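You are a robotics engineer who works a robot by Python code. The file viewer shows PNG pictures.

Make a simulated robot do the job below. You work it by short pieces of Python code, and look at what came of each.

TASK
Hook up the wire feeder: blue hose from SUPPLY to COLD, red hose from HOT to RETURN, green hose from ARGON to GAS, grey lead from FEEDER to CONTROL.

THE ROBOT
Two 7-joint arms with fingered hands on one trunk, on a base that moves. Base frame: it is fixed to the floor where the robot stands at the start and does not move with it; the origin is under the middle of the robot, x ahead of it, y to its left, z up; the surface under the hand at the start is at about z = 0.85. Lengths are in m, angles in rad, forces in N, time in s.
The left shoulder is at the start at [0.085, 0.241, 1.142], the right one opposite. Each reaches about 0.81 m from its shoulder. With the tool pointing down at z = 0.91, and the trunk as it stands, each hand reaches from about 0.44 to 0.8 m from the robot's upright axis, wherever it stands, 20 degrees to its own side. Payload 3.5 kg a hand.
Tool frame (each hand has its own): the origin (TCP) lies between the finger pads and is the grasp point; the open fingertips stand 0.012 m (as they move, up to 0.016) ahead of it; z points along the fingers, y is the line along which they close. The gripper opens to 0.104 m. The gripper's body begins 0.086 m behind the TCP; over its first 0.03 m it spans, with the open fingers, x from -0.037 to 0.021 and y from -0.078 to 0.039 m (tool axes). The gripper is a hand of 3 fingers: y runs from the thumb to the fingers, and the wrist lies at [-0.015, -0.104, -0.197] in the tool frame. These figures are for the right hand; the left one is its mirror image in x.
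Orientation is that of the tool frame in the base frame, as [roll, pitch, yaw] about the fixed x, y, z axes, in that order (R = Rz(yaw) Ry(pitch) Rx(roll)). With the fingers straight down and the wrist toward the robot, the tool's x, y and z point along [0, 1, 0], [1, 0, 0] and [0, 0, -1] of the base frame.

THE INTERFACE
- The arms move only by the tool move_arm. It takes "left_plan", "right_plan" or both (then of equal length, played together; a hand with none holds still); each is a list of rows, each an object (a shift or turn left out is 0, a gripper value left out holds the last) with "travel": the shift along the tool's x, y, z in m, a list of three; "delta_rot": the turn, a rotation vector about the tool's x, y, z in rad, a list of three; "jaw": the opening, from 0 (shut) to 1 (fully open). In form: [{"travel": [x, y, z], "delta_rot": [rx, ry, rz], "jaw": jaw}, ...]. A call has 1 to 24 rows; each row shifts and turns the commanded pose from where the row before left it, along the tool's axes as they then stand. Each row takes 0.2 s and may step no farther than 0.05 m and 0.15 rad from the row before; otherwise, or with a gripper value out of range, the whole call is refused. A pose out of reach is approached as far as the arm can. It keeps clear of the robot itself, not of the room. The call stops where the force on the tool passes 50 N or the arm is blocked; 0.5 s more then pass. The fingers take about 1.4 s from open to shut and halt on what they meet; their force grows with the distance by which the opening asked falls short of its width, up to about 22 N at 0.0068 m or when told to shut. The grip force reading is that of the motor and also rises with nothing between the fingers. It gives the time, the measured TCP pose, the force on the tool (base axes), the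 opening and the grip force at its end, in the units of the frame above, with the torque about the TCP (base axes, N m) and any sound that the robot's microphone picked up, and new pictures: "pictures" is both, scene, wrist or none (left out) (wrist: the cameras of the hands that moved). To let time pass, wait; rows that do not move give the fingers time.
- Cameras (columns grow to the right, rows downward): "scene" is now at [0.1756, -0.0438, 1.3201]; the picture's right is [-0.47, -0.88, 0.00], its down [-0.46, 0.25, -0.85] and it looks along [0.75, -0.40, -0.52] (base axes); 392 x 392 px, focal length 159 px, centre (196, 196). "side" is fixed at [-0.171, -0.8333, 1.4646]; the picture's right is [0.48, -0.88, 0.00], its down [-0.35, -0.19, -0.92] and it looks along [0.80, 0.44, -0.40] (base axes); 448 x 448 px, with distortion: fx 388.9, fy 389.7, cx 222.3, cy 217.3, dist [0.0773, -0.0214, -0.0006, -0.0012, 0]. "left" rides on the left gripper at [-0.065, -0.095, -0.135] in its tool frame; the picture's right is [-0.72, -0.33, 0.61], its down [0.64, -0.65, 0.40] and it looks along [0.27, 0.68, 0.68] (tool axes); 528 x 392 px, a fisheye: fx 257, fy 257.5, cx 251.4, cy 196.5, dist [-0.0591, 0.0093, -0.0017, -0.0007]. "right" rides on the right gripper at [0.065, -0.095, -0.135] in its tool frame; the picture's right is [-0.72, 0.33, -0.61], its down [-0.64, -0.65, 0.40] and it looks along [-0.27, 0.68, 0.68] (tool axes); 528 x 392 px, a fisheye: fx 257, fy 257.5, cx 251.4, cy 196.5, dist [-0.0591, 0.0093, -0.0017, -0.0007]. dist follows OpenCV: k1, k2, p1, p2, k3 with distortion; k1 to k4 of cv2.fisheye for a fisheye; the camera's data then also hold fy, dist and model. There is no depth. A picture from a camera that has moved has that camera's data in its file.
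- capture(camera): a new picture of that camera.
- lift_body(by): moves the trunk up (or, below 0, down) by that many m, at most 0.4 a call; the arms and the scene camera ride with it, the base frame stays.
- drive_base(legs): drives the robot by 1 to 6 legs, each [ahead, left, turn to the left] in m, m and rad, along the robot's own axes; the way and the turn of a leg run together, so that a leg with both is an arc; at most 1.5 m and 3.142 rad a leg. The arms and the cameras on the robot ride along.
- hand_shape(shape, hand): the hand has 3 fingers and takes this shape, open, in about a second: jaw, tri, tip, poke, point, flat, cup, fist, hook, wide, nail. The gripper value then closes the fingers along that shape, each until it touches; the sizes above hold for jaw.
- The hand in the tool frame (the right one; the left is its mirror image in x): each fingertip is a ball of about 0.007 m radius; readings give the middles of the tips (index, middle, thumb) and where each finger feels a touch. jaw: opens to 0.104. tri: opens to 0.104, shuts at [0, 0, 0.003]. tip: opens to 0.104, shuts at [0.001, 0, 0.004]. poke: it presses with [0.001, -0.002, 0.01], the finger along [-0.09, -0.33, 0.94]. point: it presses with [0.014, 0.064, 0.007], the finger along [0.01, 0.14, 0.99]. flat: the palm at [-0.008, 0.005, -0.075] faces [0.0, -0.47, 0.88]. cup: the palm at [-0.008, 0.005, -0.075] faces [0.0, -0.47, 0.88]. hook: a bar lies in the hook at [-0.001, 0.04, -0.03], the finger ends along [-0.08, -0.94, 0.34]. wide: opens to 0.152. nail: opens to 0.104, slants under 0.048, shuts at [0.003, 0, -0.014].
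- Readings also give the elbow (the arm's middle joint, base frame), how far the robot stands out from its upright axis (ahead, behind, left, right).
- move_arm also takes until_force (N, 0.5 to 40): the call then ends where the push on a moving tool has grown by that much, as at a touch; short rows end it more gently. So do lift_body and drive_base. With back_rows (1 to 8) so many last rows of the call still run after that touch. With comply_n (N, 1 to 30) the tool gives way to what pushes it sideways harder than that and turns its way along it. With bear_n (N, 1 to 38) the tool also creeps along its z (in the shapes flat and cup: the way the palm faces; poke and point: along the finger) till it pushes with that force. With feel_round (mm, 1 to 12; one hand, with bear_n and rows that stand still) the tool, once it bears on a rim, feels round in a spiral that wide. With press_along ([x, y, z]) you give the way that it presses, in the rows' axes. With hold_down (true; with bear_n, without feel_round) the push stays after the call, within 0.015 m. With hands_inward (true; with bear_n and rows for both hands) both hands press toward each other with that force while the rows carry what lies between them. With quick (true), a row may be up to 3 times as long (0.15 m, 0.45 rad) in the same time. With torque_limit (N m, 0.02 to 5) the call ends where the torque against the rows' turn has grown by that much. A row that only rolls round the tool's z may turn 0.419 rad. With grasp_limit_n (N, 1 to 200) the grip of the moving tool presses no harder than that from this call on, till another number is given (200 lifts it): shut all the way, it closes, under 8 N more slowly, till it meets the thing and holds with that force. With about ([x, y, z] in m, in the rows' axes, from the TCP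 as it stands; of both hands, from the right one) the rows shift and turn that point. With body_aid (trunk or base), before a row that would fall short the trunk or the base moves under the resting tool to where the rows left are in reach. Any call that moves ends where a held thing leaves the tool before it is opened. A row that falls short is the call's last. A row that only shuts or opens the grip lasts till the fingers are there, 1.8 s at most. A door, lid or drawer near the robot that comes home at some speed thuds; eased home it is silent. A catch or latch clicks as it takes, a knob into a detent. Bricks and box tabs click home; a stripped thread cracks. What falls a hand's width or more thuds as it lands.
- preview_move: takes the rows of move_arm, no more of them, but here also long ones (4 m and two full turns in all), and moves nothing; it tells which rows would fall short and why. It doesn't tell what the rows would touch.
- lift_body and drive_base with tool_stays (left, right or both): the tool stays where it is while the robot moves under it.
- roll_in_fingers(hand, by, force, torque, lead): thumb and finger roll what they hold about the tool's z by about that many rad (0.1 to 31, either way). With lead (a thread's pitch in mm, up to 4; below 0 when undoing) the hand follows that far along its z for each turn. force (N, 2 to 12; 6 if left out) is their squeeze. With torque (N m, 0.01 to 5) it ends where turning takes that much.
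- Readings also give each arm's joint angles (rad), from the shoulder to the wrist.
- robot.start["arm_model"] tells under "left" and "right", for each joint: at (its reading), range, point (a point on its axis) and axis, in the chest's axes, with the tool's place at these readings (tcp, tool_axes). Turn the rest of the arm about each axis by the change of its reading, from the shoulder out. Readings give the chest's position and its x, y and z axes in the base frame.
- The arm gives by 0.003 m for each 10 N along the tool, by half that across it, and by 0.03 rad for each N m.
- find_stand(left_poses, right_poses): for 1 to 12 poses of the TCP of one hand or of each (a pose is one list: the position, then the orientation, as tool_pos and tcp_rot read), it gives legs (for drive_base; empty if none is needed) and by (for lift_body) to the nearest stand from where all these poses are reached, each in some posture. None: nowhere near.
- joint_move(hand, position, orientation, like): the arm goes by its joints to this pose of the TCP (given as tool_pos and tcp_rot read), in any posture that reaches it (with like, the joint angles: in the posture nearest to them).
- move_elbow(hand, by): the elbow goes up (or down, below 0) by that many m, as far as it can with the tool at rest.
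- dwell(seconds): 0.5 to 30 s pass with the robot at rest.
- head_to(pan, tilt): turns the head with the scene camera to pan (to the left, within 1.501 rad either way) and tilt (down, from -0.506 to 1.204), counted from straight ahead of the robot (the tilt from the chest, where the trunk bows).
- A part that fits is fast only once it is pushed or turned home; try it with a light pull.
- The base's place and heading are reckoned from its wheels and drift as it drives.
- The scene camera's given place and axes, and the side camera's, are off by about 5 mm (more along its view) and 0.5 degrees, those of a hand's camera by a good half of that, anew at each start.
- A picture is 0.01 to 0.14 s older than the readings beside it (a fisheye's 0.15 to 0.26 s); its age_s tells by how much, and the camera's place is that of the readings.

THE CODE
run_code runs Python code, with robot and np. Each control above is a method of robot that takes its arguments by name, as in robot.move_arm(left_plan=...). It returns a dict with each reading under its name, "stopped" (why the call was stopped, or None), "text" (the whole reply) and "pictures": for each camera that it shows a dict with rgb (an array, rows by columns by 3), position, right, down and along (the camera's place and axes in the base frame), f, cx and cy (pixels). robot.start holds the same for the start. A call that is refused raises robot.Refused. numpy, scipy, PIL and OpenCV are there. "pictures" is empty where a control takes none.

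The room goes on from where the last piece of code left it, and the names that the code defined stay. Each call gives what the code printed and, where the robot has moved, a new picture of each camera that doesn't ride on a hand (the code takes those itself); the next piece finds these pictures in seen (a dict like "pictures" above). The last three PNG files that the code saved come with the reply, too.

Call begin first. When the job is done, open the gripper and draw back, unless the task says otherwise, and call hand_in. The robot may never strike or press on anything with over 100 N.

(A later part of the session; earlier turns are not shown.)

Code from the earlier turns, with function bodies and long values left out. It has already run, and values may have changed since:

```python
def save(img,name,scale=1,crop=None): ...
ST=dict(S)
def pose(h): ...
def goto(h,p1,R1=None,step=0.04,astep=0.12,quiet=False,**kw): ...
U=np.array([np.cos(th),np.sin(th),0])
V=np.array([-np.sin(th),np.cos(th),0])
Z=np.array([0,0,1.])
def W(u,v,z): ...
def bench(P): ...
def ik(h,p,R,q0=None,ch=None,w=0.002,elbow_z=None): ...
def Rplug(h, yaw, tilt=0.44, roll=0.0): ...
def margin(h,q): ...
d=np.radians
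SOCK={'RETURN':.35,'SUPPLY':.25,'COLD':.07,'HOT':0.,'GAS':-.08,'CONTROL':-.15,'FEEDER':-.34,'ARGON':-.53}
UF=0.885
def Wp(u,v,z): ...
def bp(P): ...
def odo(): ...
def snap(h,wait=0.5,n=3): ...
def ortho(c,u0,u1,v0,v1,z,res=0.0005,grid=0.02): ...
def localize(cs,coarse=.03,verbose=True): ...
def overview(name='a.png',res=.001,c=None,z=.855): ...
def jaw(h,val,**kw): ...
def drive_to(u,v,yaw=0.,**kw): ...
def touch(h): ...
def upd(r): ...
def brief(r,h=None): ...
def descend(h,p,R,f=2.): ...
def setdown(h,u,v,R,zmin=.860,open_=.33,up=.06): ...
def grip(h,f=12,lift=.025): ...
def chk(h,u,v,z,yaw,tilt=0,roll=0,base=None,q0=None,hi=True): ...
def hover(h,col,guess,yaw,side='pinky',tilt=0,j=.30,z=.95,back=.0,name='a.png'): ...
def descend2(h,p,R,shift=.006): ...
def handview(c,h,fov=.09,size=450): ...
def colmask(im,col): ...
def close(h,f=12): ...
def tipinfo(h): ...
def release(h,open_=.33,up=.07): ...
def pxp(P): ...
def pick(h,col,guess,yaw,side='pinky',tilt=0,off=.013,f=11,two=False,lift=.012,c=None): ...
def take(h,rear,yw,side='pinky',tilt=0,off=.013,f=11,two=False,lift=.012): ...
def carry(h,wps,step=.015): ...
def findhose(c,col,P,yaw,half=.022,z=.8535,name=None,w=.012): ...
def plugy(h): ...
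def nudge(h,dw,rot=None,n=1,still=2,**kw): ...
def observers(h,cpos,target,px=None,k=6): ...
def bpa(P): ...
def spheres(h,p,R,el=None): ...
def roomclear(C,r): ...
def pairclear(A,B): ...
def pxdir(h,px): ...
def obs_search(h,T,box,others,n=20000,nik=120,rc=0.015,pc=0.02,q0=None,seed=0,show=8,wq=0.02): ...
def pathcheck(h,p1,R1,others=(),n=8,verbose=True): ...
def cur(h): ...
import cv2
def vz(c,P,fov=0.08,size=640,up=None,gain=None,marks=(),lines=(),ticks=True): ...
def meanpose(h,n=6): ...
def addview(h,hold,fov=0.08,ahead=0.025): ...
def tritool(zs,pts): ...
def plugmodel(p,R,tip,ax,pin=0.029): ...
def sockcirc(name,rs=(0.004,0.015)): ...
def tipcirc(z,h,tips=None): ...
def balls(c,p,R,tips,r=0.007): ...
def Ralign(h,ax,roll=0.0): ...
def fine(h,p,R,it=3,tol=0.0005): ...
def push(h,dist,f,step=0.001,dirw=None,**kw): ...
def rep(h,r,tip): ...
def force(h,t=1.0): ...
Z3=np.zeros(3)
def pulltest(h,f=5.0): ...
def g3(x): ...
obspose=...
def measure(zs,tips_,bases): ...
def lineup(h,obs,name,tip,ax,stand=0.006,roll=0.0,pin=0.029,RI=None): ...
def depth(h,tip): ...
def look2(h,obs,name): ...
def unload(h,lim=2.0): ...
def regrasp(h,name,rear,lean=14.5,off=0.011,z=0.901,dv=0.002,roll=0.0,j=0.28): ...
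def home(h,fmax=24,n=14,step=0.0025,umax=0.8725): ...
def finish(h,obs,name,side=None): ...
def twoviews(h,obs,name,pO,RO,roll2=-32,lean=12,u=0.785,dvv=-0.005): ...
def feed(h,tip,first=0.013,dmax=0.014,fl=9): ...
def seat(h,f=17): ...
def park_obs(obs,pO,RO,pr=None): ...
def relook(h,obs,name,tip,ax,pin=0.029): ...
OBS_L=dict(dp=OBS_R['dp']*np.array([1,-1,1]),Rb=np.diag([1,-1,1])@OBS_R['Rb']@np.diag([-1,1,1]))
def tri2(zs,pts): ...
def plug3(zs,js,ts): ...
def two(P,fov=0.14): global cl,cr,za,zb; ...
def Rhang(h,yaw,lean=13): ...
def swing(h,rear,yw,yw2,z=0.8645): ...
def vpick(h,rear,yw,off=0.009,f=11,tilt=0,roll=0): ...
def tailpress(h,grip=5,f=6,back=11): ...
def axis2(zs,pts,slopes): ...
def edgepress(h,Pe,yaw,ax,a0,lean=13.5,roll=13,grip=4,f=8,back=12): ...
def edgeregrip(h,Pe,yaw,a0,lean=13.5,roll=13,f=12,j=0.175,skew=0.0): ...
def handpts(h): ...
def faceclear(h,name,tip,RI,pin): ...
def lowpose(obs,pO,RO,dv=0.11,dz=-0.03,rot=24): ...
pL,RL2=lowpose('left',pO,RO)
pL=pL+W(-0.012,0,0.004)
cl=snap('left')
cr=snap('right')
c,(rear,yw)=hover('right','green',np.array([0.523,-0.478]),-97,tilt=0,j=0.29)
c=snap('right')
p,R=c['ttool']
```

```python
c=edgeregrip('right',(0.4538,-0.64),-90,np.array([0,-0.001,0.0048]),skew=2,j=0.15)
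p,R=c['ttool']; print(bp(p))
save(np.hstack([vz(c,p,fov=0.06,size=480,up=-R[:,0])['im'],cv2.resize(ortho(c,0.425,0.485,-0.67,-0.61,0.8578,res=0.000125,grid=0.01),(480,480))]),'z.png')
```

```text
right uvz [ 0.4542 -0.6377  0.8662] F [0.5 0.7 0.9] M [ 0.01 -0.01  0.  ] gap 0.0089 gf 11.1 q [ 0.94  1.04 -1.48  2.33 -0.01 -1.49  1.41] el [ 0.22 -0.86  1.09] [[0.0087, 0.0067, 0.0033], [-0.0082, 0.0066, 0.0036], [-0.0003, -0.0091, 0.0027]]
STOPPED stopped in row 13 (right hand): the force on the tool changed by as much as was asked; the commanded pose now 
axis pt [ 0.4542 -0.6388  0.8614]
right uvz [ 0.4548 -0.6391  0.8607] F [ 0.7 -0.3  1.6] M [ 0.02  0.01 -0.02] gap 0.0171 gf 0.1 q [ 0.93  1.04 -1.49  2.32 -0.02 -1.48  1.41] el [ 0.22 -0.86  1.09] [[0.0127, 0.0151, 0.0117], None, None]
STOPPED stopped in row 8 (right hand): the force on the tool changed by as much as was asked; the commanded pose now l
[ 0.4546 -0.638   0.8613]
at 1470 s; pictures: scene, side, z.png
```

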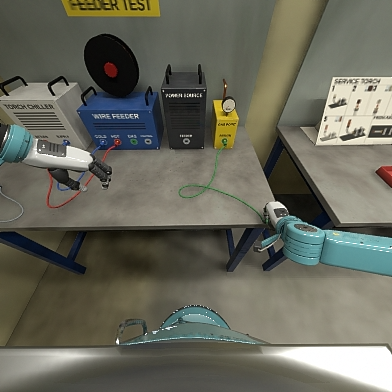

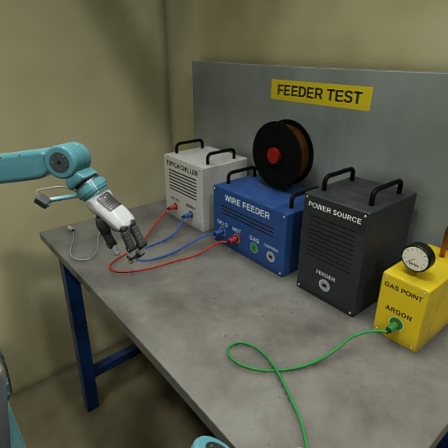

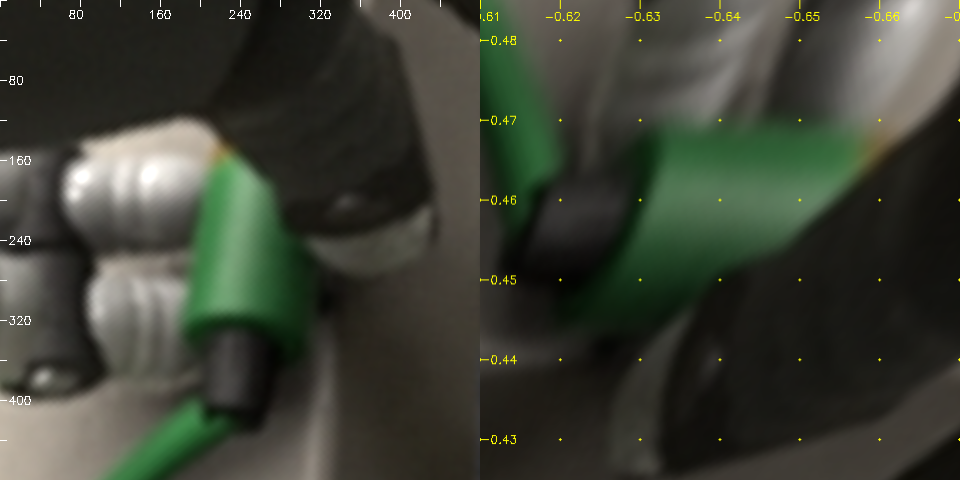

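```python
close('right',7); close('right',13)
p,R=pose('right'); goto('right',p+W(0.003,0,0.008),R,step=0.002,quiet=True); goto('right',p+W(0.03,0,0.014),R,step=0.006); tipinfo('right')
close('right',19)
carry('right',[(0.54,-0.62,0.885,-70,13),(0.60,-0.60,0.895,-50,13)])
drive_to(0.17,-0.36,tool_stays='right')
carry('right',[(0.68,-0.57,0.91,-35,13)]); overview('a.png')
carry('right',[(0.735,-0.50,0.925,-25,13),(0.75,-0.42,0.925,-20,13)]); overview('b.png');
```

```text
right uvz [ 0.4542 -0.6376  0.8618] F [1.3 0.6 2.8] M [ 0.05 -0.07 -0.01] gap 0.0128 gf 7.1 q [ 0.93  1.04 -1.48  2.32 -0.01 -1.48  1.41] el [ 0.22 -0.86  1.09] [[0.0111, 0.0086, 0.0065], [-0.0094, 0.0062, 0.0047], [-0.0002, -0.0092, 0.0026]]
right uvz [ 0.4553 -0.6388  0.8604] F [ 0.8 -0.8  3.9] M [ 0.   -0.06 -0.01] gap 0.0114 gf 12.7 q [ 0.93  1.04 -1.48  2.32 -0.01 -1.48  1.41] el [ 0.22 -0.86  1.09] [[0.0111, 0.0075, 0.0056], [-0.0075, 0.0066, 0.0035], [-0.0015, -0.0082, 0.0021]]
right uvz [ 0.4852 -0.6401  0.8773] F [-0.4  0.3 -0.7] M [-0.02  0.   -0.01] gap 0.0115 gf 8.8 q [ 0.99  1.02 -1.43  2.25  0.08 -1.45  1.35] el [ 0.23 -0.85  1.09] [[0.0081, 0.0065, 0.0036], [-0.0095, 0.0072, 0.0038], [-0.001, -0.0096, 0.0019]]
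  tips [[0.009, 0.0109, 0.0048], [-0.0094, 0.012, 0.0041], [-0.0011, -0.0143, 0.0025]]
right uvz [ 0.4852 -0.6401  0.8774] F [-0.   0.2  0.2] M [ 0.01  0.01 -0.01] gap 0.0112 gf 13.4 q [ 0.99  1.02 -1.43  2.25  0.08 -1.45  1.35] el [ 0.23 -0.85  1.09] [[0.0081, 0.007, 0.0034], [-0.0077, 0.0065, 0.0043], [-0.0012, -0.0091, 0.0021]]
right uvz [ 0.5407 -0.6185  0.8822] F [ 0.9  0.2 -0.5] M [-0.01  0.02  0.  ] gap 0.0112 gf 13.1 q [ 1.23  0.97 -1.44  1.98  0.62 -1.08  0.78] el [ 0.26 -0.85  1.12] [[0.0085, 0.006, 0.0031], [-0.0085, 0.0074, 0.0041], [-0.0005, -0.0087, 0.0022]]
right uvz [ 0.6004 -0.6003  0.8956] F [ 1.1  0.1 -0.4] M [ 0.   -0.01 -0.03] gap 0.0112 gf 12.9 q [ 1.34  0.87 -1.47  1.68  0.98 -0.83  0.19] el [ 0.29 -0.82  1.14] [[0.0086, 0.0067, 0.0029], [-0.0075, 0.0067, 0.0034], [-0.001, -0.0091, 0.003]]
left uvz [ 0.5906 -0.1156  1.0511] F [-0.4  1.   0.4] M [ 0.01  0.04 -0.03] gap 0.0313 gf 0.1 q [ 1.46  1.32 -1.17  2.16  1.73 -1.08 -0.45] el [0.33 0.16 1.2 ] 
right uvz [ 0.5953 -0.5994  0.8954] F [-0.4  0.  -0.8] M [-0.04 -0.01  0.03] gap 0.0112 gf 13.2 q [ 1.2   1.19 -1.47  2.28  0.67 -0.94  0.54] el [ 0.35 -0.88  1.14] [[0.0092, 0.0071, 0.0032], [-0.0082, 0.0066, 0.0042], [-0.0005, -0.0088, 0.0015]]
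base [ 0.1664 -0.3661 -0.0065]
right uvz [ 0.6787 -0.5677  0.9092] F [-0.7 -0.5 -0.2] M [-0.01 -0.    0.03] gap 0.0112 gf 13.1 q [ 1.34  0.98 -1.47  1.92  1.09 -0.8   0.  ] el [ 0.4  -0.84  1.15] [[0.0076, 0.0068, 0.0019], [-0.0074, 0.0072, 0.0039], [-0.0017, -0.0088, 0.0021]]
right uvz [ 0.7353 -0.501   0.9251] F [ 0.4 -0.4  0.1] M [ 0.01 -0.06  0.01] gap 0.0112 gf 14.0 q [ 1.43  0.71 -1.47  1.6   1.35 -0.83 -0.32] el [ 0.47 -0.78  1.15] [[0.0084, 0.0081, 0.0029], [-0.0082, 0.007, 0.0053], [-0.0009, -0.0089, 0.0016]]
right uvz [ 0.7518 -0.4205  0.9222] F [ 0.8 -0.4  0.1] M [ 0.03  0.01 -0.03] gap 0.0112 gf 13.4 q [ 1.45  0.47 -1.49  1.42  1.35 -0.83 -0.35] el [ 0.5  -0.72  1.14] [[0.0078, 0.0071, 0.0034], [-0.0074, 0.007, 0.0041], [-0.0013, -0.0092, 0.0021]]
at 1493 s; pictures: scene, side, a.png, b.png
```

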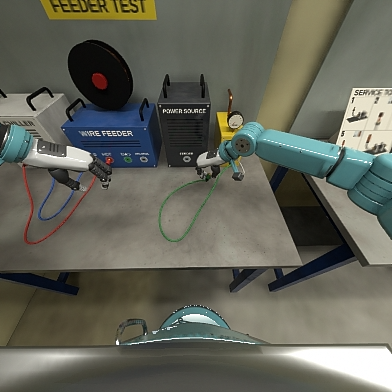

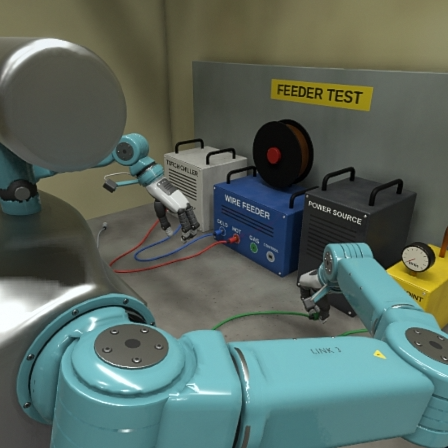

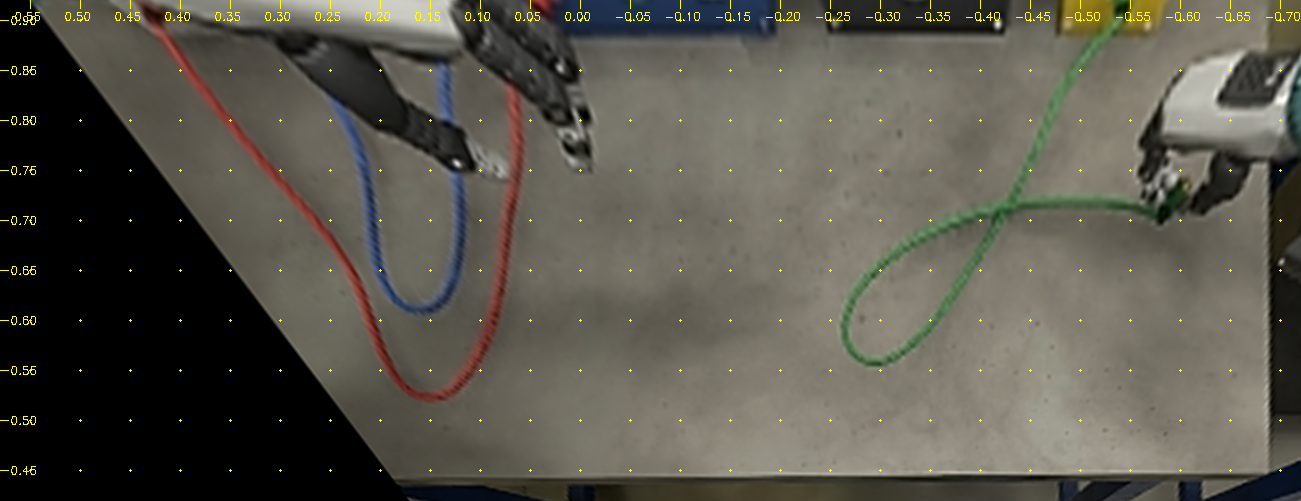

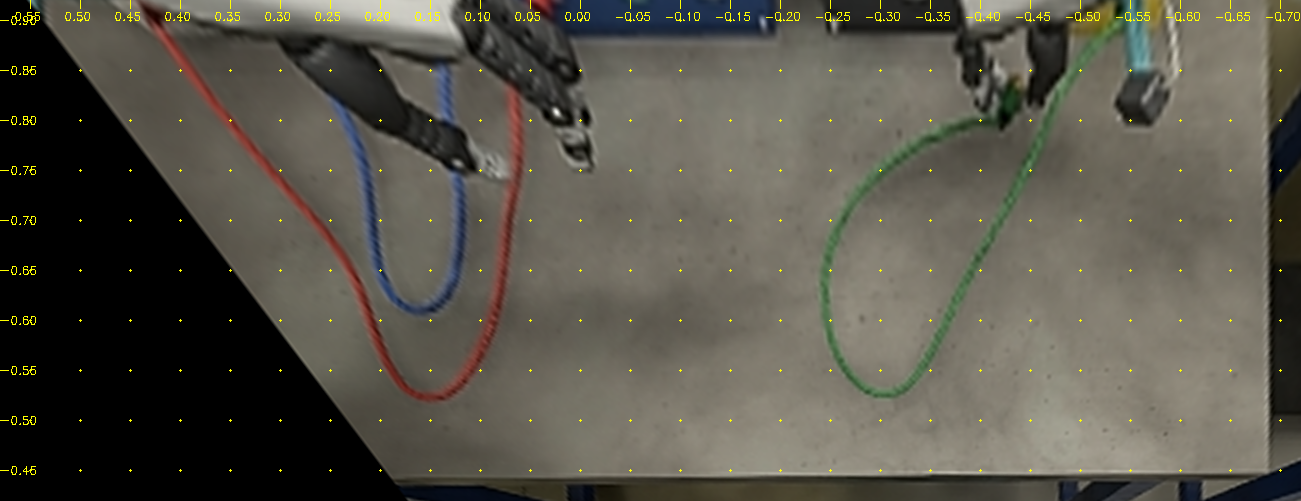

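```python
carry('right',[(0.77,-0.43,0.91,-5,13)])
drive_to(0.17,0.0)
drive_to(0.272,0.0,tool_stays='right')
cl=snap('left'); cr=snap('right'); localize([cl,cr]); print(odo())
overview('b.png')
pO,RO=obspose('GAS',OBS_L); print(roomclear(*spheres('left',pO,RO)))
z1,z2=twoviews('right','left','GAS',pO,RO,u=0.795,lean=13)
```

```text
right uvz [ 0.7669 -0.4303  0.9142] F [ 0.4 -0.1 -0.8] M [ 0.01 -0.02 -0.02] gap 0.0112 gf 13.0 q [ 1.4   0.4  -1.38  1.15  1.66 -0.93 -0.96] el [ 0.5  -0.7   1.13] [[0.0076, 0.0072, 0.0038], [-0.0075, 0.0066, 0.0034], [-0.0009, -0.0094, 0.0017]]
left uvz [0.5949 0.2425 1.0514] F [0.1 0.7 0.6] M [-0.01  0.03 -0.03] gap 0.0313 gf 0.0 q [ 1.46  1.32 -1.17  2.16  1.73 -1.08 -0.45] el [0.34 0.52 1.2 ] 
right uvz [ 0.771  -0.0733  0.9143] F [-0.7  0.1 -0.7] M [-0.03  0.02  0.03] gap 0.0112 gf 13.3 q [ 1.4   0.4  -1.38  1.15  1.66 -0.93 -0.96] el [ 0.5  -0.34  1.13] [[0.0084, 0.007, 0.0032], [-0.0083, 0.007, 0.0042], [-0.0012, -0.0093, 0.0014]]
base [ 0.1704 -0.0015 -0.0165]
left uvz [0.6968 0.2418 1.0517] F [ 0.3 -0.1  0.3] M [-0.03 -0.    0.02] gap 0.0313 gf 0.0 q [ 1.46  1.32 -1.17  2.16  1.73 -1.08 -0.45] el [0.44 0.52 1.2 ] 
right uvz [ 0.7718 -0.0746  0.9134] F [-0.5 -0.4 -0.1] M [-0.02  0.01  0.02] gap 0.0112 gf 13.2 q [ 1.37  0.65 -1.47  1.73  1.41 -0.84 -0.53] el [ 0.57 -0.41  1.13] [[0.008, 0.007, 0.0029], [-0.0083, 0.0067, 0.0044], [-0.0002, -0.0089, 0.0017]]
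base [ 0.2695  0.0001 -0.0155]
loc n 5 shift [-0.005  -0.0037] dyaw -0.0003 med px 0.12 sd [0.0005 0.0004 0.0027]
loc n 7 shift [0.0007 0.0007] dyaw 0.0040 med px 0.31 sd [0.0004 0.0003 0.0019]
[ 0.2733  0.0053 -0.0191]
0.040002899935071556
right uvz [ 0.7927 -0.0744  0.8999] F [0.6 0.2 0. ] M [0.   0.02 0.02] gap 0.0093 gf 13.3 q [ 1.35  0.6  -1.45  1.58  1.55 -0.86 -0.79] el [ 0.58 -0.39  1.12] [[0.0082, 0.0061, 0.0032], [-0.0072, 0.0058, 0.0047], [-0.0008, -0.0094, 0.0036]]
path 0.06728373286583414
left uvz [0.7206 0.0508 1.0042] F [-0.6  0.5 -0.3] M [ 0.07 -0.03  0.  ] gap 0.0313 gf 0.1 q [ 1.53  0.56 -1.34  1.7   1.65 -1.57  2.1 ] el [0.61 0.38 1.17] 
left uvz [0.7479 0.0221 0.9272] F [-1.5 -0.3 -0.2] M [-0.02  0.02 -0.01] gap 0.0313 gf 0.1 q [ 1.41  0.42 -1.4   1.48  1.53 -1.46  2.  ] el [0.62 0.33 1.13] 
loc n 2 shift [-0.0009  0.0003] dyaw -0.0004 med px 0.03 sd [0.0004 0.0004 0.0028]
loc n 9 shift [-0. -0.] dyaw 0.0055 med px 0.27 sd [0.0002 0.0001 0.0022]
right uvz [ 0.7943 -0.0761  0.9354] F [0.5 0.5 0. ] M [0.01 0.02 0.01] gap 0.0088 gf 13.7 q [ 1.02  0.7  -1.08  1.5   2.16 -0.78 -1.43] el [ 0.53 -0.42  1.06] [[0.0082, 0.0062, 0.0031], [-0.0089, 0.0067, 0.0051], [-0.0009, -0.009, 0.0029]]
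at 1513 s; pictures: scene, side, b.png, z.png
```

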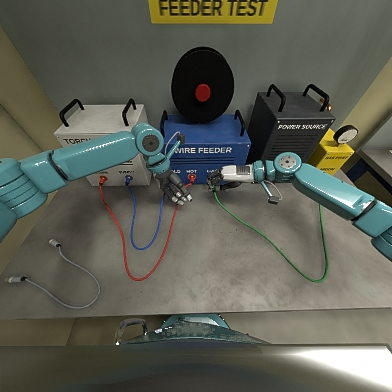

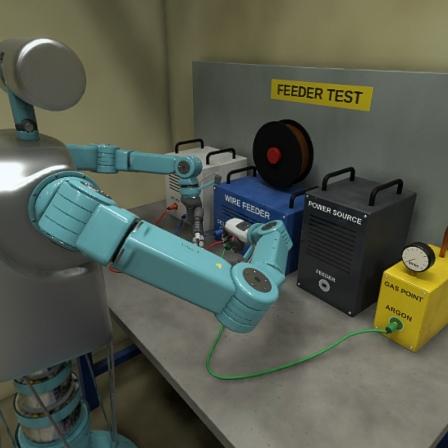

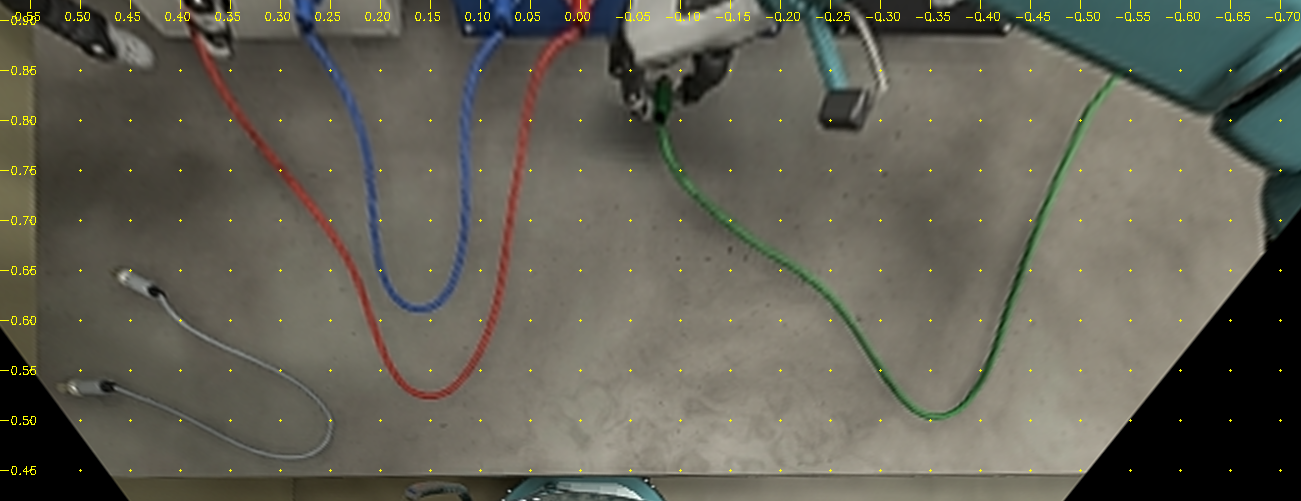

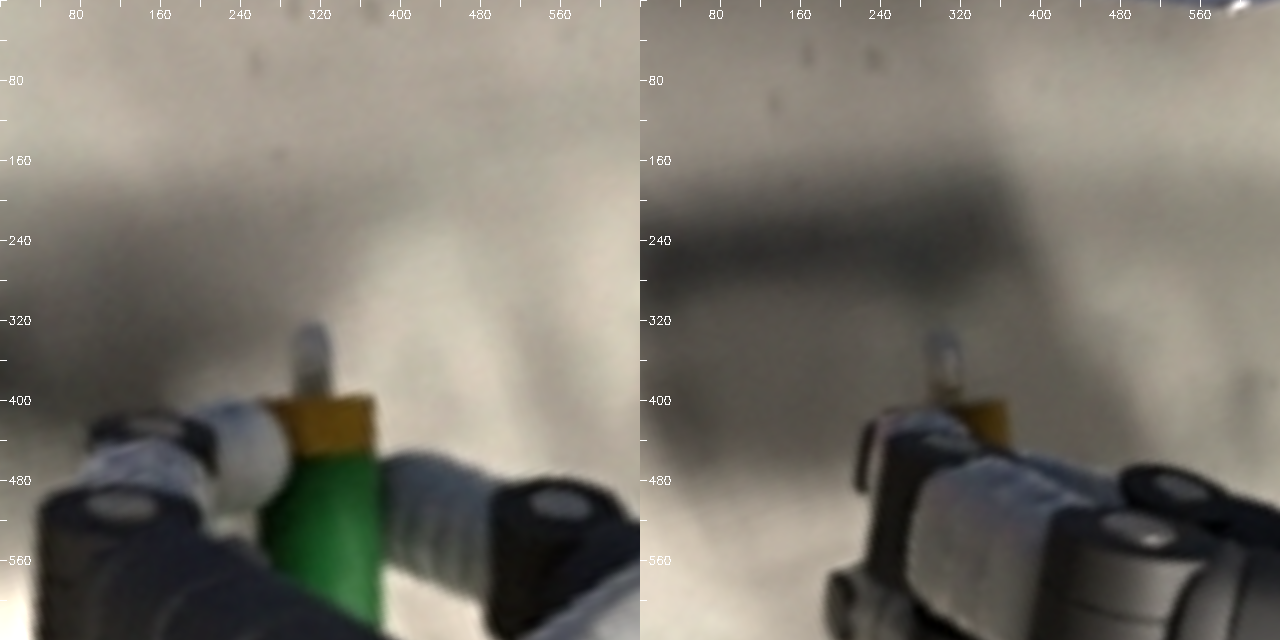

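```python
tip,ax0=measure([z1,z2],[(312,322),(302,327)],[(314,398),(306,405)])
ax=axis2([z1,z2],[(314,398),(306,405)],[-0.045,-0.05]); print('axis at x=0',tip-ax*tip[0]/ax[0])
RI=Ralign('right',ax,d(18))
q,e,ea,el,wr=ik('right',Wp(UF+0.0095,-0.08,0.9)-RI@tip,RI); print(q.round(2),e,margin('right',q))
faceclear('right','GAS',tip,RI,0.0095)
S_,RI,zA=lineup('right','left','GAS',tip,ax,stand=0.013,pin=0.0095,RI=RI)
def second(h,obs,name,tip,ax,pin,pO,RO,zA):
    global pL,RL2
    pL,RL2=lowpose(obs,pO,RO); pL=pL+W(-0.012,0,0.012)
    w=pathcheck(obs,pL,RL2,[cur(h)],n=3,verbose=False); print('clear',w); assert w>0.008
    goto(obs,pL,RL2,step=0.02,astep=0.08)
    zB=relook(h,obs,name,tip,ax,pin=pin)
    save(np.hstack([zA['raw'],zB['raw']]),'z.png'); return zB
zB=second('right','left','GAS',tip,ax,0.0095,pO,RO,zA)
```

```text
tip [-0.0238 -0.0003  0.0104] [np.float64(0.29), np.float64(0.29)] base [-0.0145 -0.0004  0.0077] [np.float64(0.41), np.float64(0.41)] len 0.0097 yaw/pitch [ 0.8 15.9]
axis yaw/pitch [ 2.6 14.9]
axis at x=0 [ 0.     -0.0014  0.0041]
[ 1.21  0.5  -1.22  1.15  1.98 -0.84 -1.37] 1.1813613125474996e-05 0.8808115404503611
face clearance [(np.float64(-0.0008), array([ 0.886, -0.07 ,  0.908])), (np.float64(0.0008), array([ 0.884, -0.067,  0.929])), (np.float64(0.0033), array([ 0.882, -0.195,  1.037]))]
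right uvz [ 0.8466 -0.0787  0.9042] F [-0.2 -0.7  0.1] M [ 0.05 -0.01 -0.01] gap 0.0087 gf 13.4 q [ 1.18  0.57 -1.22  1.3   1.93 -0.79 -1.28] el [ 0.57 -0.38  1.08] [[0.0083, 0.0055, 0.0029], [-0.0071, 0.0066, 0.0043], [-0.0009, -0.0092, 0.003]]
tip now [ 0.8727 -0.0794  0.8997] [ 1.    -0.004  0.007]
clear 0.019617948351587255
left uvz [0.7425 0.0635 0.9208] F [-0.3 -0.   0.4] M [-0.04 -0.01  0.04] gap 0.0313 gf 0.0 q [ 1.17  0.69 -1.25  1.56  1.74 -1.18  1.64] el [0.57 0.41 1.09] 
tip now [ 0.8727 -0.0794  0.8997] [ 1.    -0.003  0.007]
at 1519 s; pictures: scene, side, z.png
```

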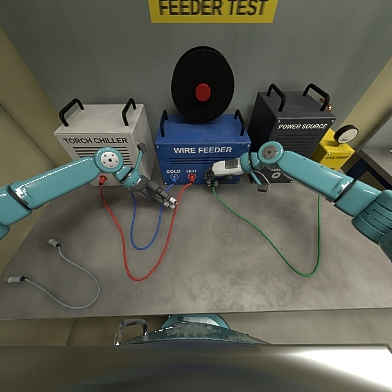

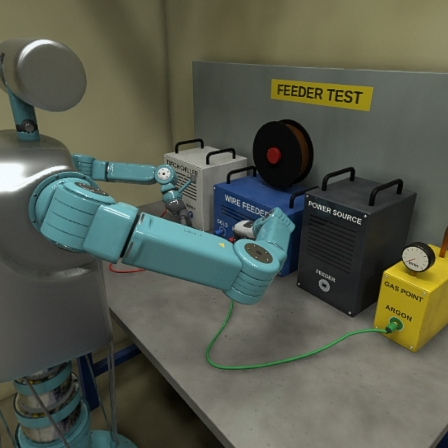

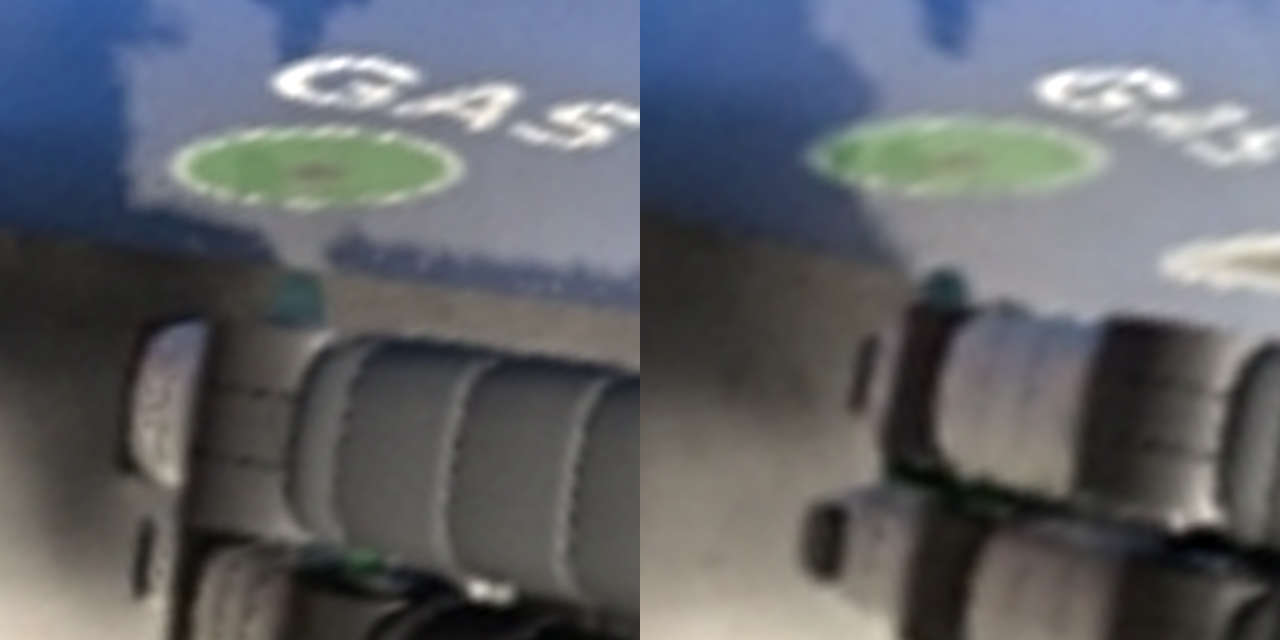

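```python
def offs(zs,holes,tips_):
    H,e1=tri2(zs,holes); T_,e2=tri2(zs,tips_)
    # lateral offset from the image columns only
    A=[];b=[]
    for z,hh,tt in zip(zs,holes,tips_):
        o,r1=z['toray'](*hh); _,r2=z['toray'](tt[0],hh[1]); n=np.cross(r1,U); n/=np.linalg.norm(n)
        D=np.linalg.norm(H-o); A.append([n@V,n@Z]); b.append(D*(n@r2))
    x=np.linalg.solve(A,b); print('hole',bp(H).round(4),e1,'tip-hole',bench(T_-H).round(4),e2,'lateral',x.round(4)); return x,(H-T_)@U
x,gap=offs([zA,zB],[(317,170),(318,158)],[(298,270),(304,266)])
p0=pose('right')[0]
r=push('right',0.006,3,step=0.001,dirw=U+(-V*x[0]-Z*x[1])/0.006); print(bench(pose('right')[0]-p0).round(4))
zB=relook('right','left','GAS',tip,ax,pin=0.0095)
```

```text
hole [ 0.8846 -0.0797  0.8999] 0.6 tip-hole [-0.0121  0.0024 -0.    ] 0.1 lateral [ 0.0024 -0.0001]
[ 0.0073 -0.0026 -0.0006]
tip now [ 0.8798 -0.082   0.8994] [ 1.    -0.004  0.007]
at 1522 s; pictures: scene, side, z.png
```

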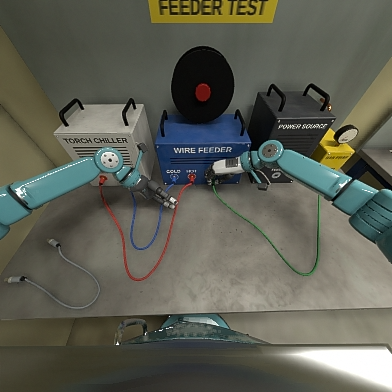

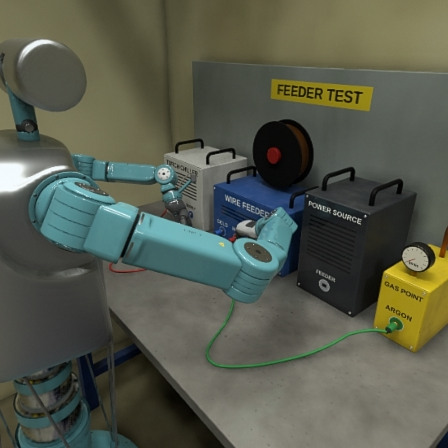

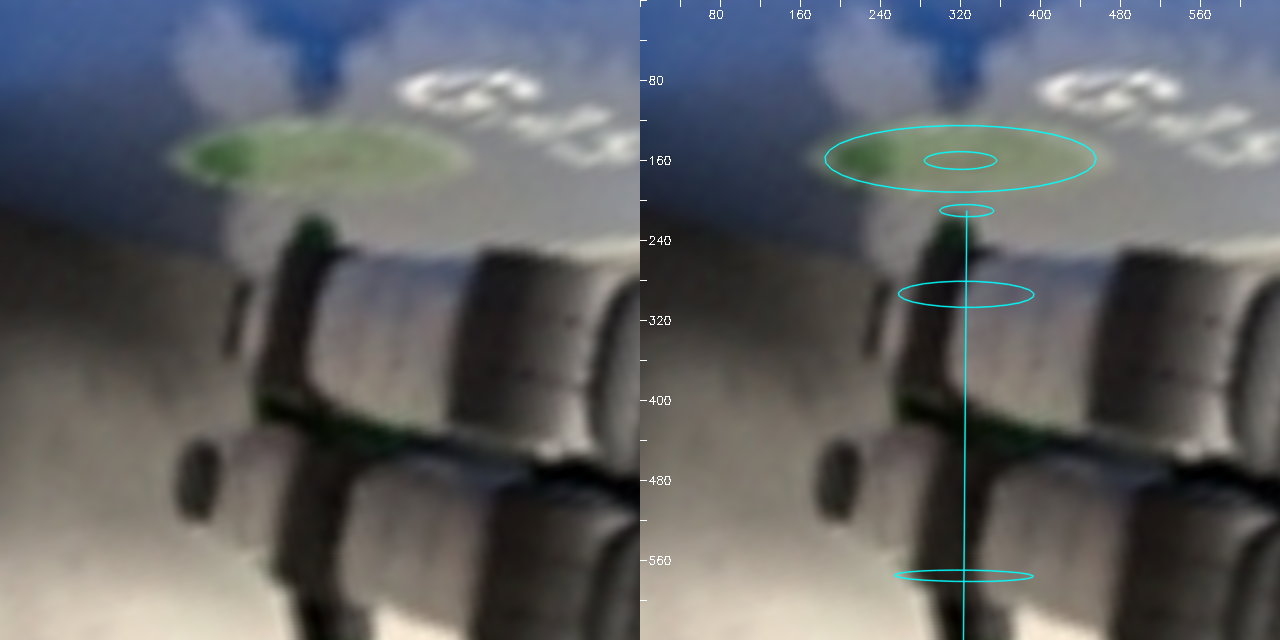

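```python
r=push('right',0.011,3,step=0.001); rep('right',r,tip)
zB=relook('right','left','GAS',tip,ax,pin=0.0095)
```

```text
tip [ 0.887  -0.0818  0.9005] F [-0.4  0.   0.7] M [-0.   -0.02  0.  ] gap 0.0091 gf 18.5 [[0.0086, 0.0079, 0.0038], [-0.0083, 0.0082, 0.0046], [-0.0006, -0.0083, 0.0029]] | stop: stopped in row 11 (right hand): the force on the tool changed by as much as was asked; the commanded pose now lies on the row's line, as far along as the tool got | heard: None
tip now [ 0.887  -0.0817  0.9004] [ 1.    -0.003  0.008]
at 1525 s; pictures: scene, side, z.png
```

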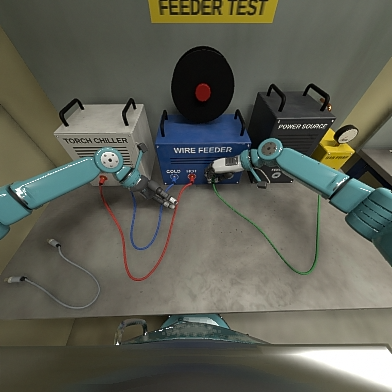

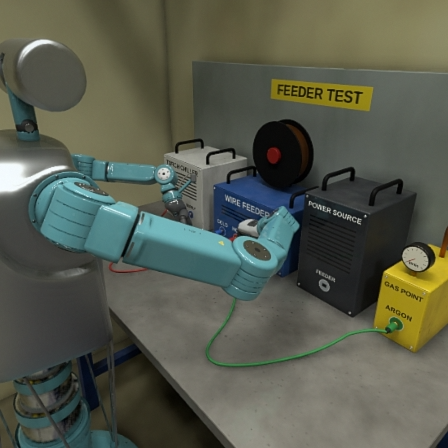

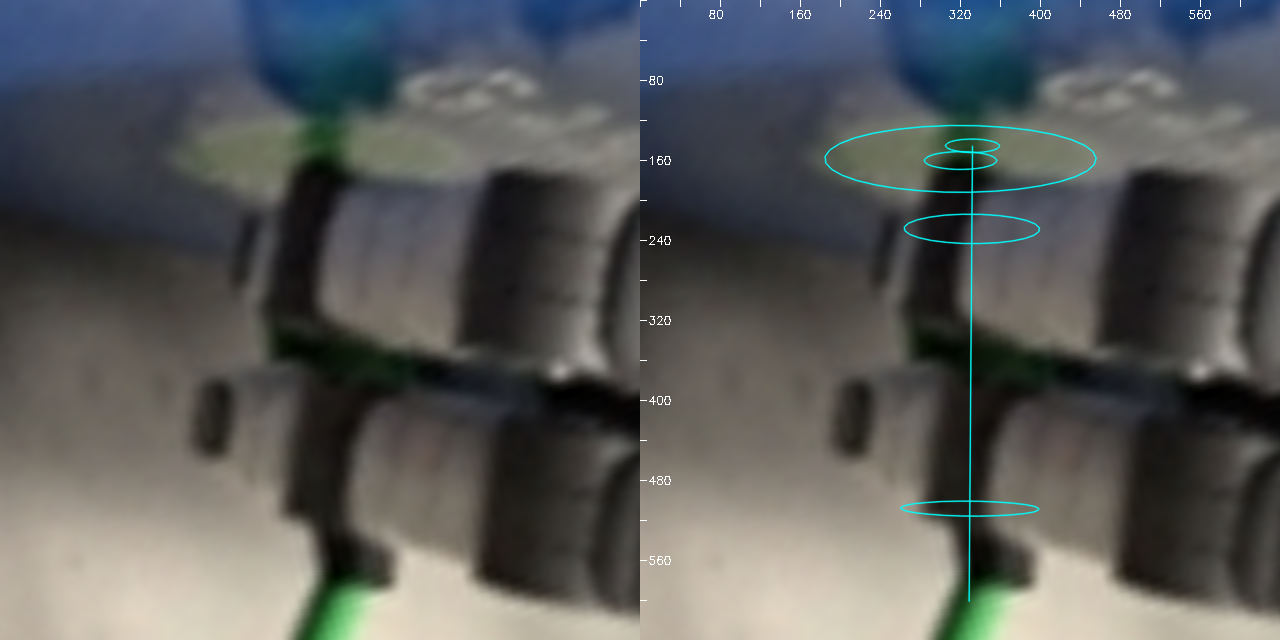

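```python
s=home('right',fmax=19,step=0.0018,umax=0.8688); print('snap',s)
look2('right','left','GAS');
```

```text
tip [ 0.8615 -0.0815  0.9047] F [-2.2  1.   0.7] M [ 0.07 -0.06  0.08] gap 0.0094 gf 19.1 [[0.0086, 0.0067, 0.0035], [-0.0077, 0.008, 0.0049], [-0.0012, -0.0076, 0.0028]] | stop: None | heard: None
 tip [ 0.8619 -0.0813  0.9054] F [-4.6  1.4  0.9] M [-0.02 -0.01  0.05] gap 0.0087 gf 18.0 [[0.0075, 0.007, 0.003], [-0.0077, 0.0079, 0.0061], [-0.0005, -0.0077, 0.0037]] | stop: None | heard: None
 tip [ 0.8631 -0.081   0.9057] F [-6.1  1.1  1. ] M [-0.03 -0.01  0.07] gap 0.0087 gf 19.2 [[0.0077, 0.0072, 0.0032], [-0.0075, 0.0081, 0.0055], [0.0001, -0.0081, 0.0033]] | stop: None | heard: None
 tip [ 0.8646 -0.0807  0.9049] F [-7.6  1.   2.8] M [ 0.01 -0.01  0.05] gap 0.0088 gf 19.8 [[0.0077, 0.0069, 0.0031], [-0.0082, 0.0075, 0.0053], [0.0007, -0.0081, 0.0032]] | stop: None | heard: None
 tip [ 0.8647 -0.08    0.905 ] F [-9.7  0.9  1. ] M [ 0.01 -0.04  0.02] gap 0.0087 gf 19.2 [[0.0084, 0.0064, 0.0025], [-0.008, 0.0082, 0.0052], [0.0007, -0.0083, 0.0025]] | stop: None | heard: None
 tip [ 0.8647 -0.0816  0.9054] F [-13.1   0.7   1.8] M [ 0.04 -0.    0.03] gap 0.0087 gf 18.8 [[0.0082, 0.0075, 0.003], [-0.0083, 0.0081, 0.0049], [0.0011, -0.0068, 0.003]] | stop: None | heard: None
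 tip [ 0.8673 -0.0805  0.9057] F [-15.    0.6   2.5] M [-0.01  0.01  0.03] gap 0.0087 gf 19.2 [[0.0092, 0.0068, 0.0028], [-0.0081, 0.0083, 0.0042], [0.0011, -0.0079, 0.0029]] | stop: None | heard: None
 tip [ 0.87   -0.0806  0.9055] F [-13.    1.7   0.8] M [-0.01  0.01  0.09] gap 0.0087 gf 19.0 [[0.0081, 0.0079, 0.0032], [-0.0074, 0.0082, 0.0054], [0.0011, -0.0077, 0.0029]] | stop: None | heard: snap
snap True
at 1534 s; pictures: scene, side, z.png
```

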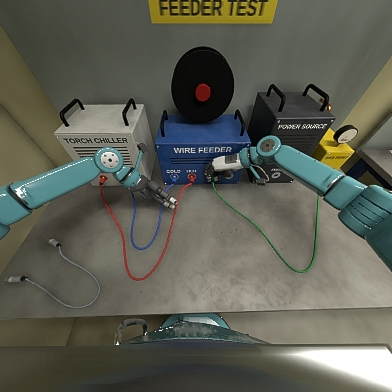

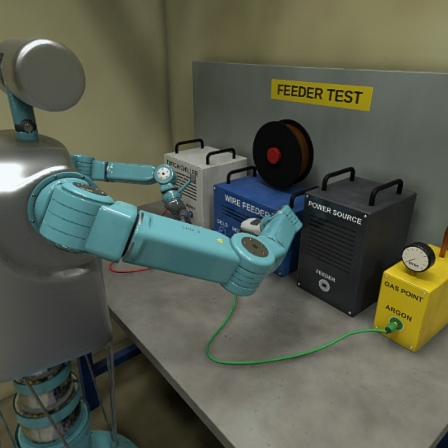

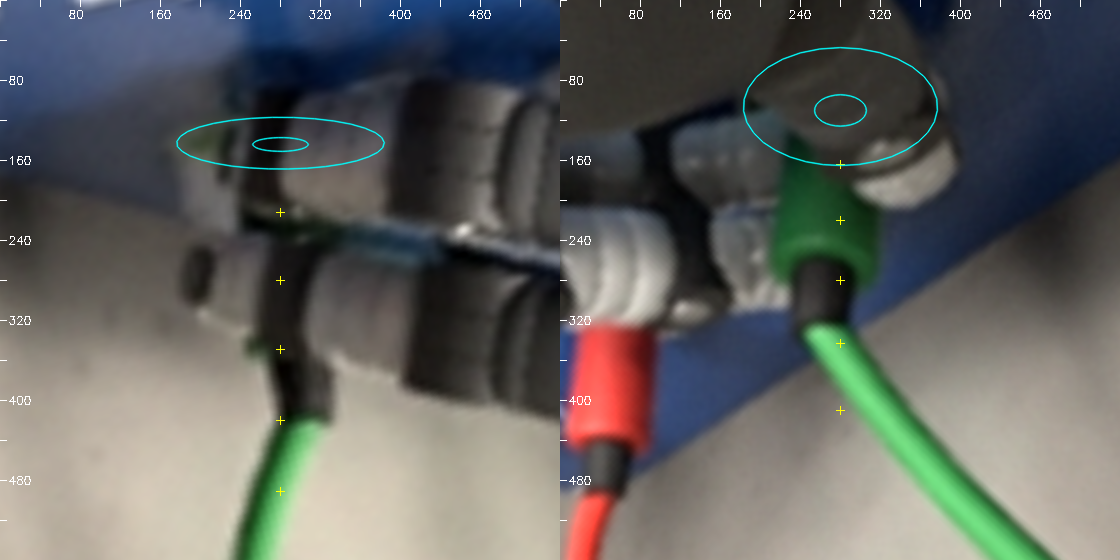

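```python
regrasp('right','GAS',0.0305,lean=15,off=0.0105,dv=0.001,roll=12,j=0.27)
seat('right',f=15); finish('right','left','GAS')
goto('left',pO,RO,step=0.02,astep=0.08)
c=snap('left'); ims=[]
for nm in ('GAS','HOT'):
    S2=Wp(UF,SOCK[nm],0.9); ims.append(vz(c,S2-U*0.02,fov=0.07,size=480,lines=sockcirc(nm),marks=[S2-U*x for x in (0.01,0.02,0.03,0.04)])['im'])
S2=Wp(UF,SOCK['CONTROL'],0.9); ims.append(vz(c,S2,fov=0.05,size=480)['im'])
save(np.hstack(ims),'y.png')
```

```text
regrasp at [ 0.8648 -0.0785  0.901 ] want [ 0.8647 -0.0792  0.9012]
right uvz [ 0.8648 -0.0783  0.9007] F [-2.1  1.9 -0. ] M [0.05 0.01 0.04] gap 0.0087 gf 21.5 q [ 1.25  0.48 -1.24  1.18  1.86 -0.89 -1.3 ] el [ 0.59 -0.36  1.1 ] [[0.0064, 0.0051, 0.0], [-0.0113, 0.0058, 0.0029], [-0.0018, -0.0103, 0.0012]]
 tip [ 0.8658 -0.0783  0.899 ] F [-2.7  1.8 -0.4] M [-0.01  0.01 -0.02] gap 0.0079 gf 22.3 [[0.0089, 0.0041, -0.0005], [-0.0066, 0.0064, 0.0027], [-0.0004, -0.0096, 0.0012]] | stop: None | heard: None
 tip [ 0.8663 -0.0783  0.8991] F [-6.9  1.9 -0.2] M [ 0.02 -0.02 -0.01] gap 0.0078 gf 21.6 [[0.008, 0.0041, 0.0001], [-0.0069, 0.0055, 0.0028], [0.0003, -0.0103, 0.0007]] | stop: None | heard: None
 tip [ 0.866  -0.0767  0.9009] F [-11.6   4.    0.3] M [-0.03  0.02  0.14] gap 0.0086 gf 22.2 [[0.0096, 0.0049, -0.0004], [-0.0144, 0.006, 0.0032], [-0.0007, -0.01, 0.0001]] | stop: None | heard: None
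 tip [ 0.8657 -0.0765  0.9004] F [-3.   0.7  1. ] M [-0.01 -0.03 -0.01] gap 0.008 gf 21.9 [[0.0069, 0.0053, 0.0003], [-0.0104, 0.0057, 0.0026], [-0.0002, -0.0095, 0.0001]] | stop: stopped in row 4 (right hand): the force on the tool changed by as much as was asked; the commanded pose now lies on the row's line, as far along as the tool got | heard: None
  pull [-0.0005 -0.0006 -0.0006] [-1.2  0.9  0.1] None
  pull [-0.0009 -0.0006 -0.001 ] [1.8 0.1 1.2] None
  pull [-0.0027  0.0011 -0.0034] [-2.   2.3 -0.3] None
  pull [-0.0014 -0.0001 -0.0034] [3.9 1.8 0.3] None
 held at [ 1.4  1.4 -0.4] [-0.0019  0.0002 -0.0036]
 relaxed [-1.   2.1 -0.2]
right uvz [ 0.7826 -0.0974  0.9874] F [ 0.3 -0.2  0.4] M [ 0.   -0.03 -0.02] gap 0.0334 gf 0.0 q [ 1.34  0.78 -1.25  1.73  1.78 -0.89 -0.91] el [ 0.55 -0.43  1.13] 
left uvz [0.7533 0.0212 0.9256] F [ 0.5  1.3 -0.4] M [ 0.01 -0.01 -0.01] gap 0.0313 gf 0.0 q [ 1.41  0.41 -1.41  1.45  1.53 -1.46  2.  ] el [0.63 0.33 1.13]
at 1562 s; pictures: scene, side, z.png, y.png
```

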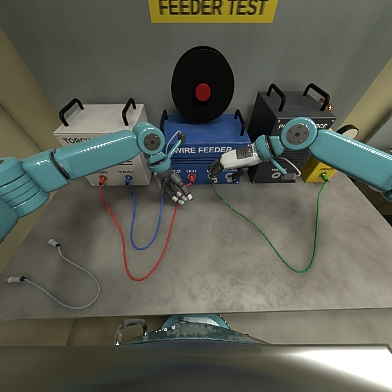

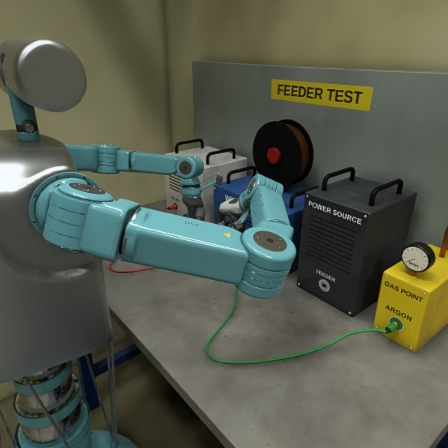

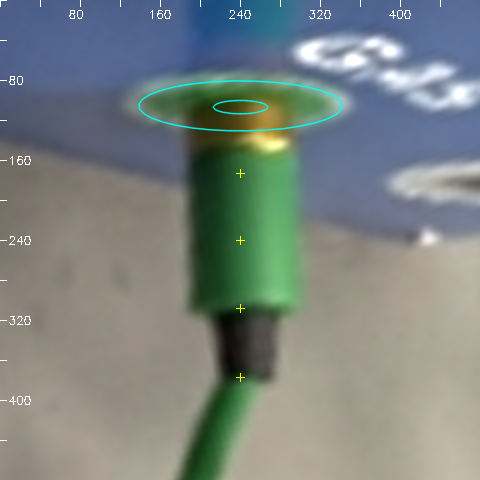

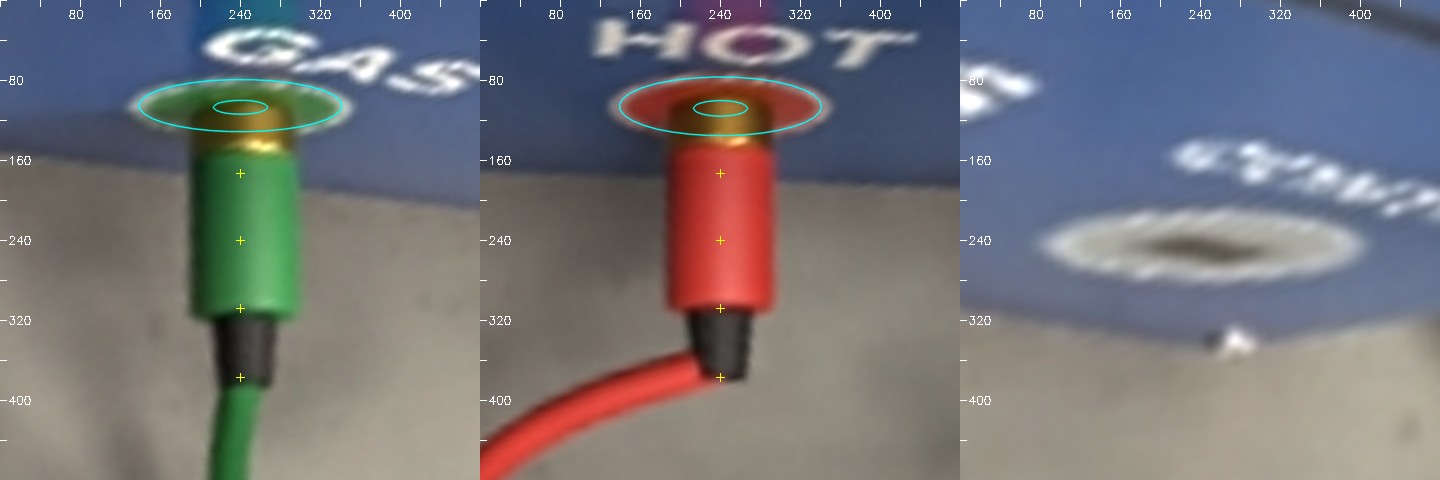

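```python
def reseat(h,name,f=18,roll=12,dv=0.001,du=0.0,off=0.0115):
    s=1 if h=='right' else -1
    R=Rplug(h,0,d(15),d(roll*s)); v=SOCK[name]
    if abs(ST[h+'_finger_gap']-0.03)>0.005: jaw(h,0.29)
    goto(h,Wp(0.845+du,v-s*0.004,0.945),R,step=0.02,quiet=True)
    goto(h,Wp(0.862+du,v-s*0.002,0.918),R,step=0.008,quiet=True)
    regrasp(h,name,0.0308-du,lean=15,off=off,dv=dv,roll=roll*s,j=0.29,z=0.902)
    p,R=pose(h); p0=bp(p)
    for k in range(2):
        r=robot.move_arm(**{h+'_plan':[{}]*8},bear_n=f,press_along=[float(x) for x in R.T@U]); upd(r); rep(h,r,Z3)
    unload(h); jaw(h,0.3); p,R=pose(h)
    goto(h,p+W(-0.010,0,0.03),R,step=0.008,quiet=True); goto(h,p+W(-0.08,-0.02*s,0.09),R,step=0.02,quiet=True)
def showplugs(obs,names,fn='y.png'):
    c=snap(obs); ims=[]
    for nm in names:
        S2=Wp(UF,SOCK[nm],0.9); ims.append(vz(c,S2-U*0.02,fov=0.07,size=480,lines=sockcirc(nm),marks=[S2-U*x for x in (0.01,0.02,0.03,0.04)])['im'])
    save(np.hstack(ims),fn)
reseat('right','GAS')
showplugs('left',('GAS','HOT'))
```

```text
regrasp at [ 0.8627 -0.0796  0.903 ] want [ 0.8652 -0.0794  0.9021]
right uvz [ 0.8639 -0.0794  0.9028] F [ 0.2 -0.4  0.4] M [ 0.01 -0.04  0.04] gap 0.0118 gf 22.0 q [ 1.25  0.49 -1.23  1.19  1.85 -0.89 -1.28] el [ 0.59 -0.36  1.1 ] [[0.007, 0.0067, 0.0015], [-0.0082, 0.0068, 0.0041], [-0.0009, -0.0079, 0.0022]]
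 tip [ 0.869  -0.0767  0.9033] F [-16.4  -1.3  -0.1] M [0.01 0.01 0.06] gap 0.0112 gf 21.6 [[0.0077, 0.0075, 0.003], [-0.0083, 0.0068, 0.0037], [0.0033, -0.0085, 0.002]] | stop: None | heard: None
 tip [ 0.8709 -0.0775  0.9033] F [-17.   -2.2   0.6] M [-0.04 -0.1   0.05] gap 0.0111 gf 22.2 [[0.0079, 0.0089, 0.0022], [-0.0084, 0.007, 0.0036], [0.0049, -0.0079, 0.0021]] | stop: None | heard: None
at 1585 s; pictures: scene, side, y.png
```

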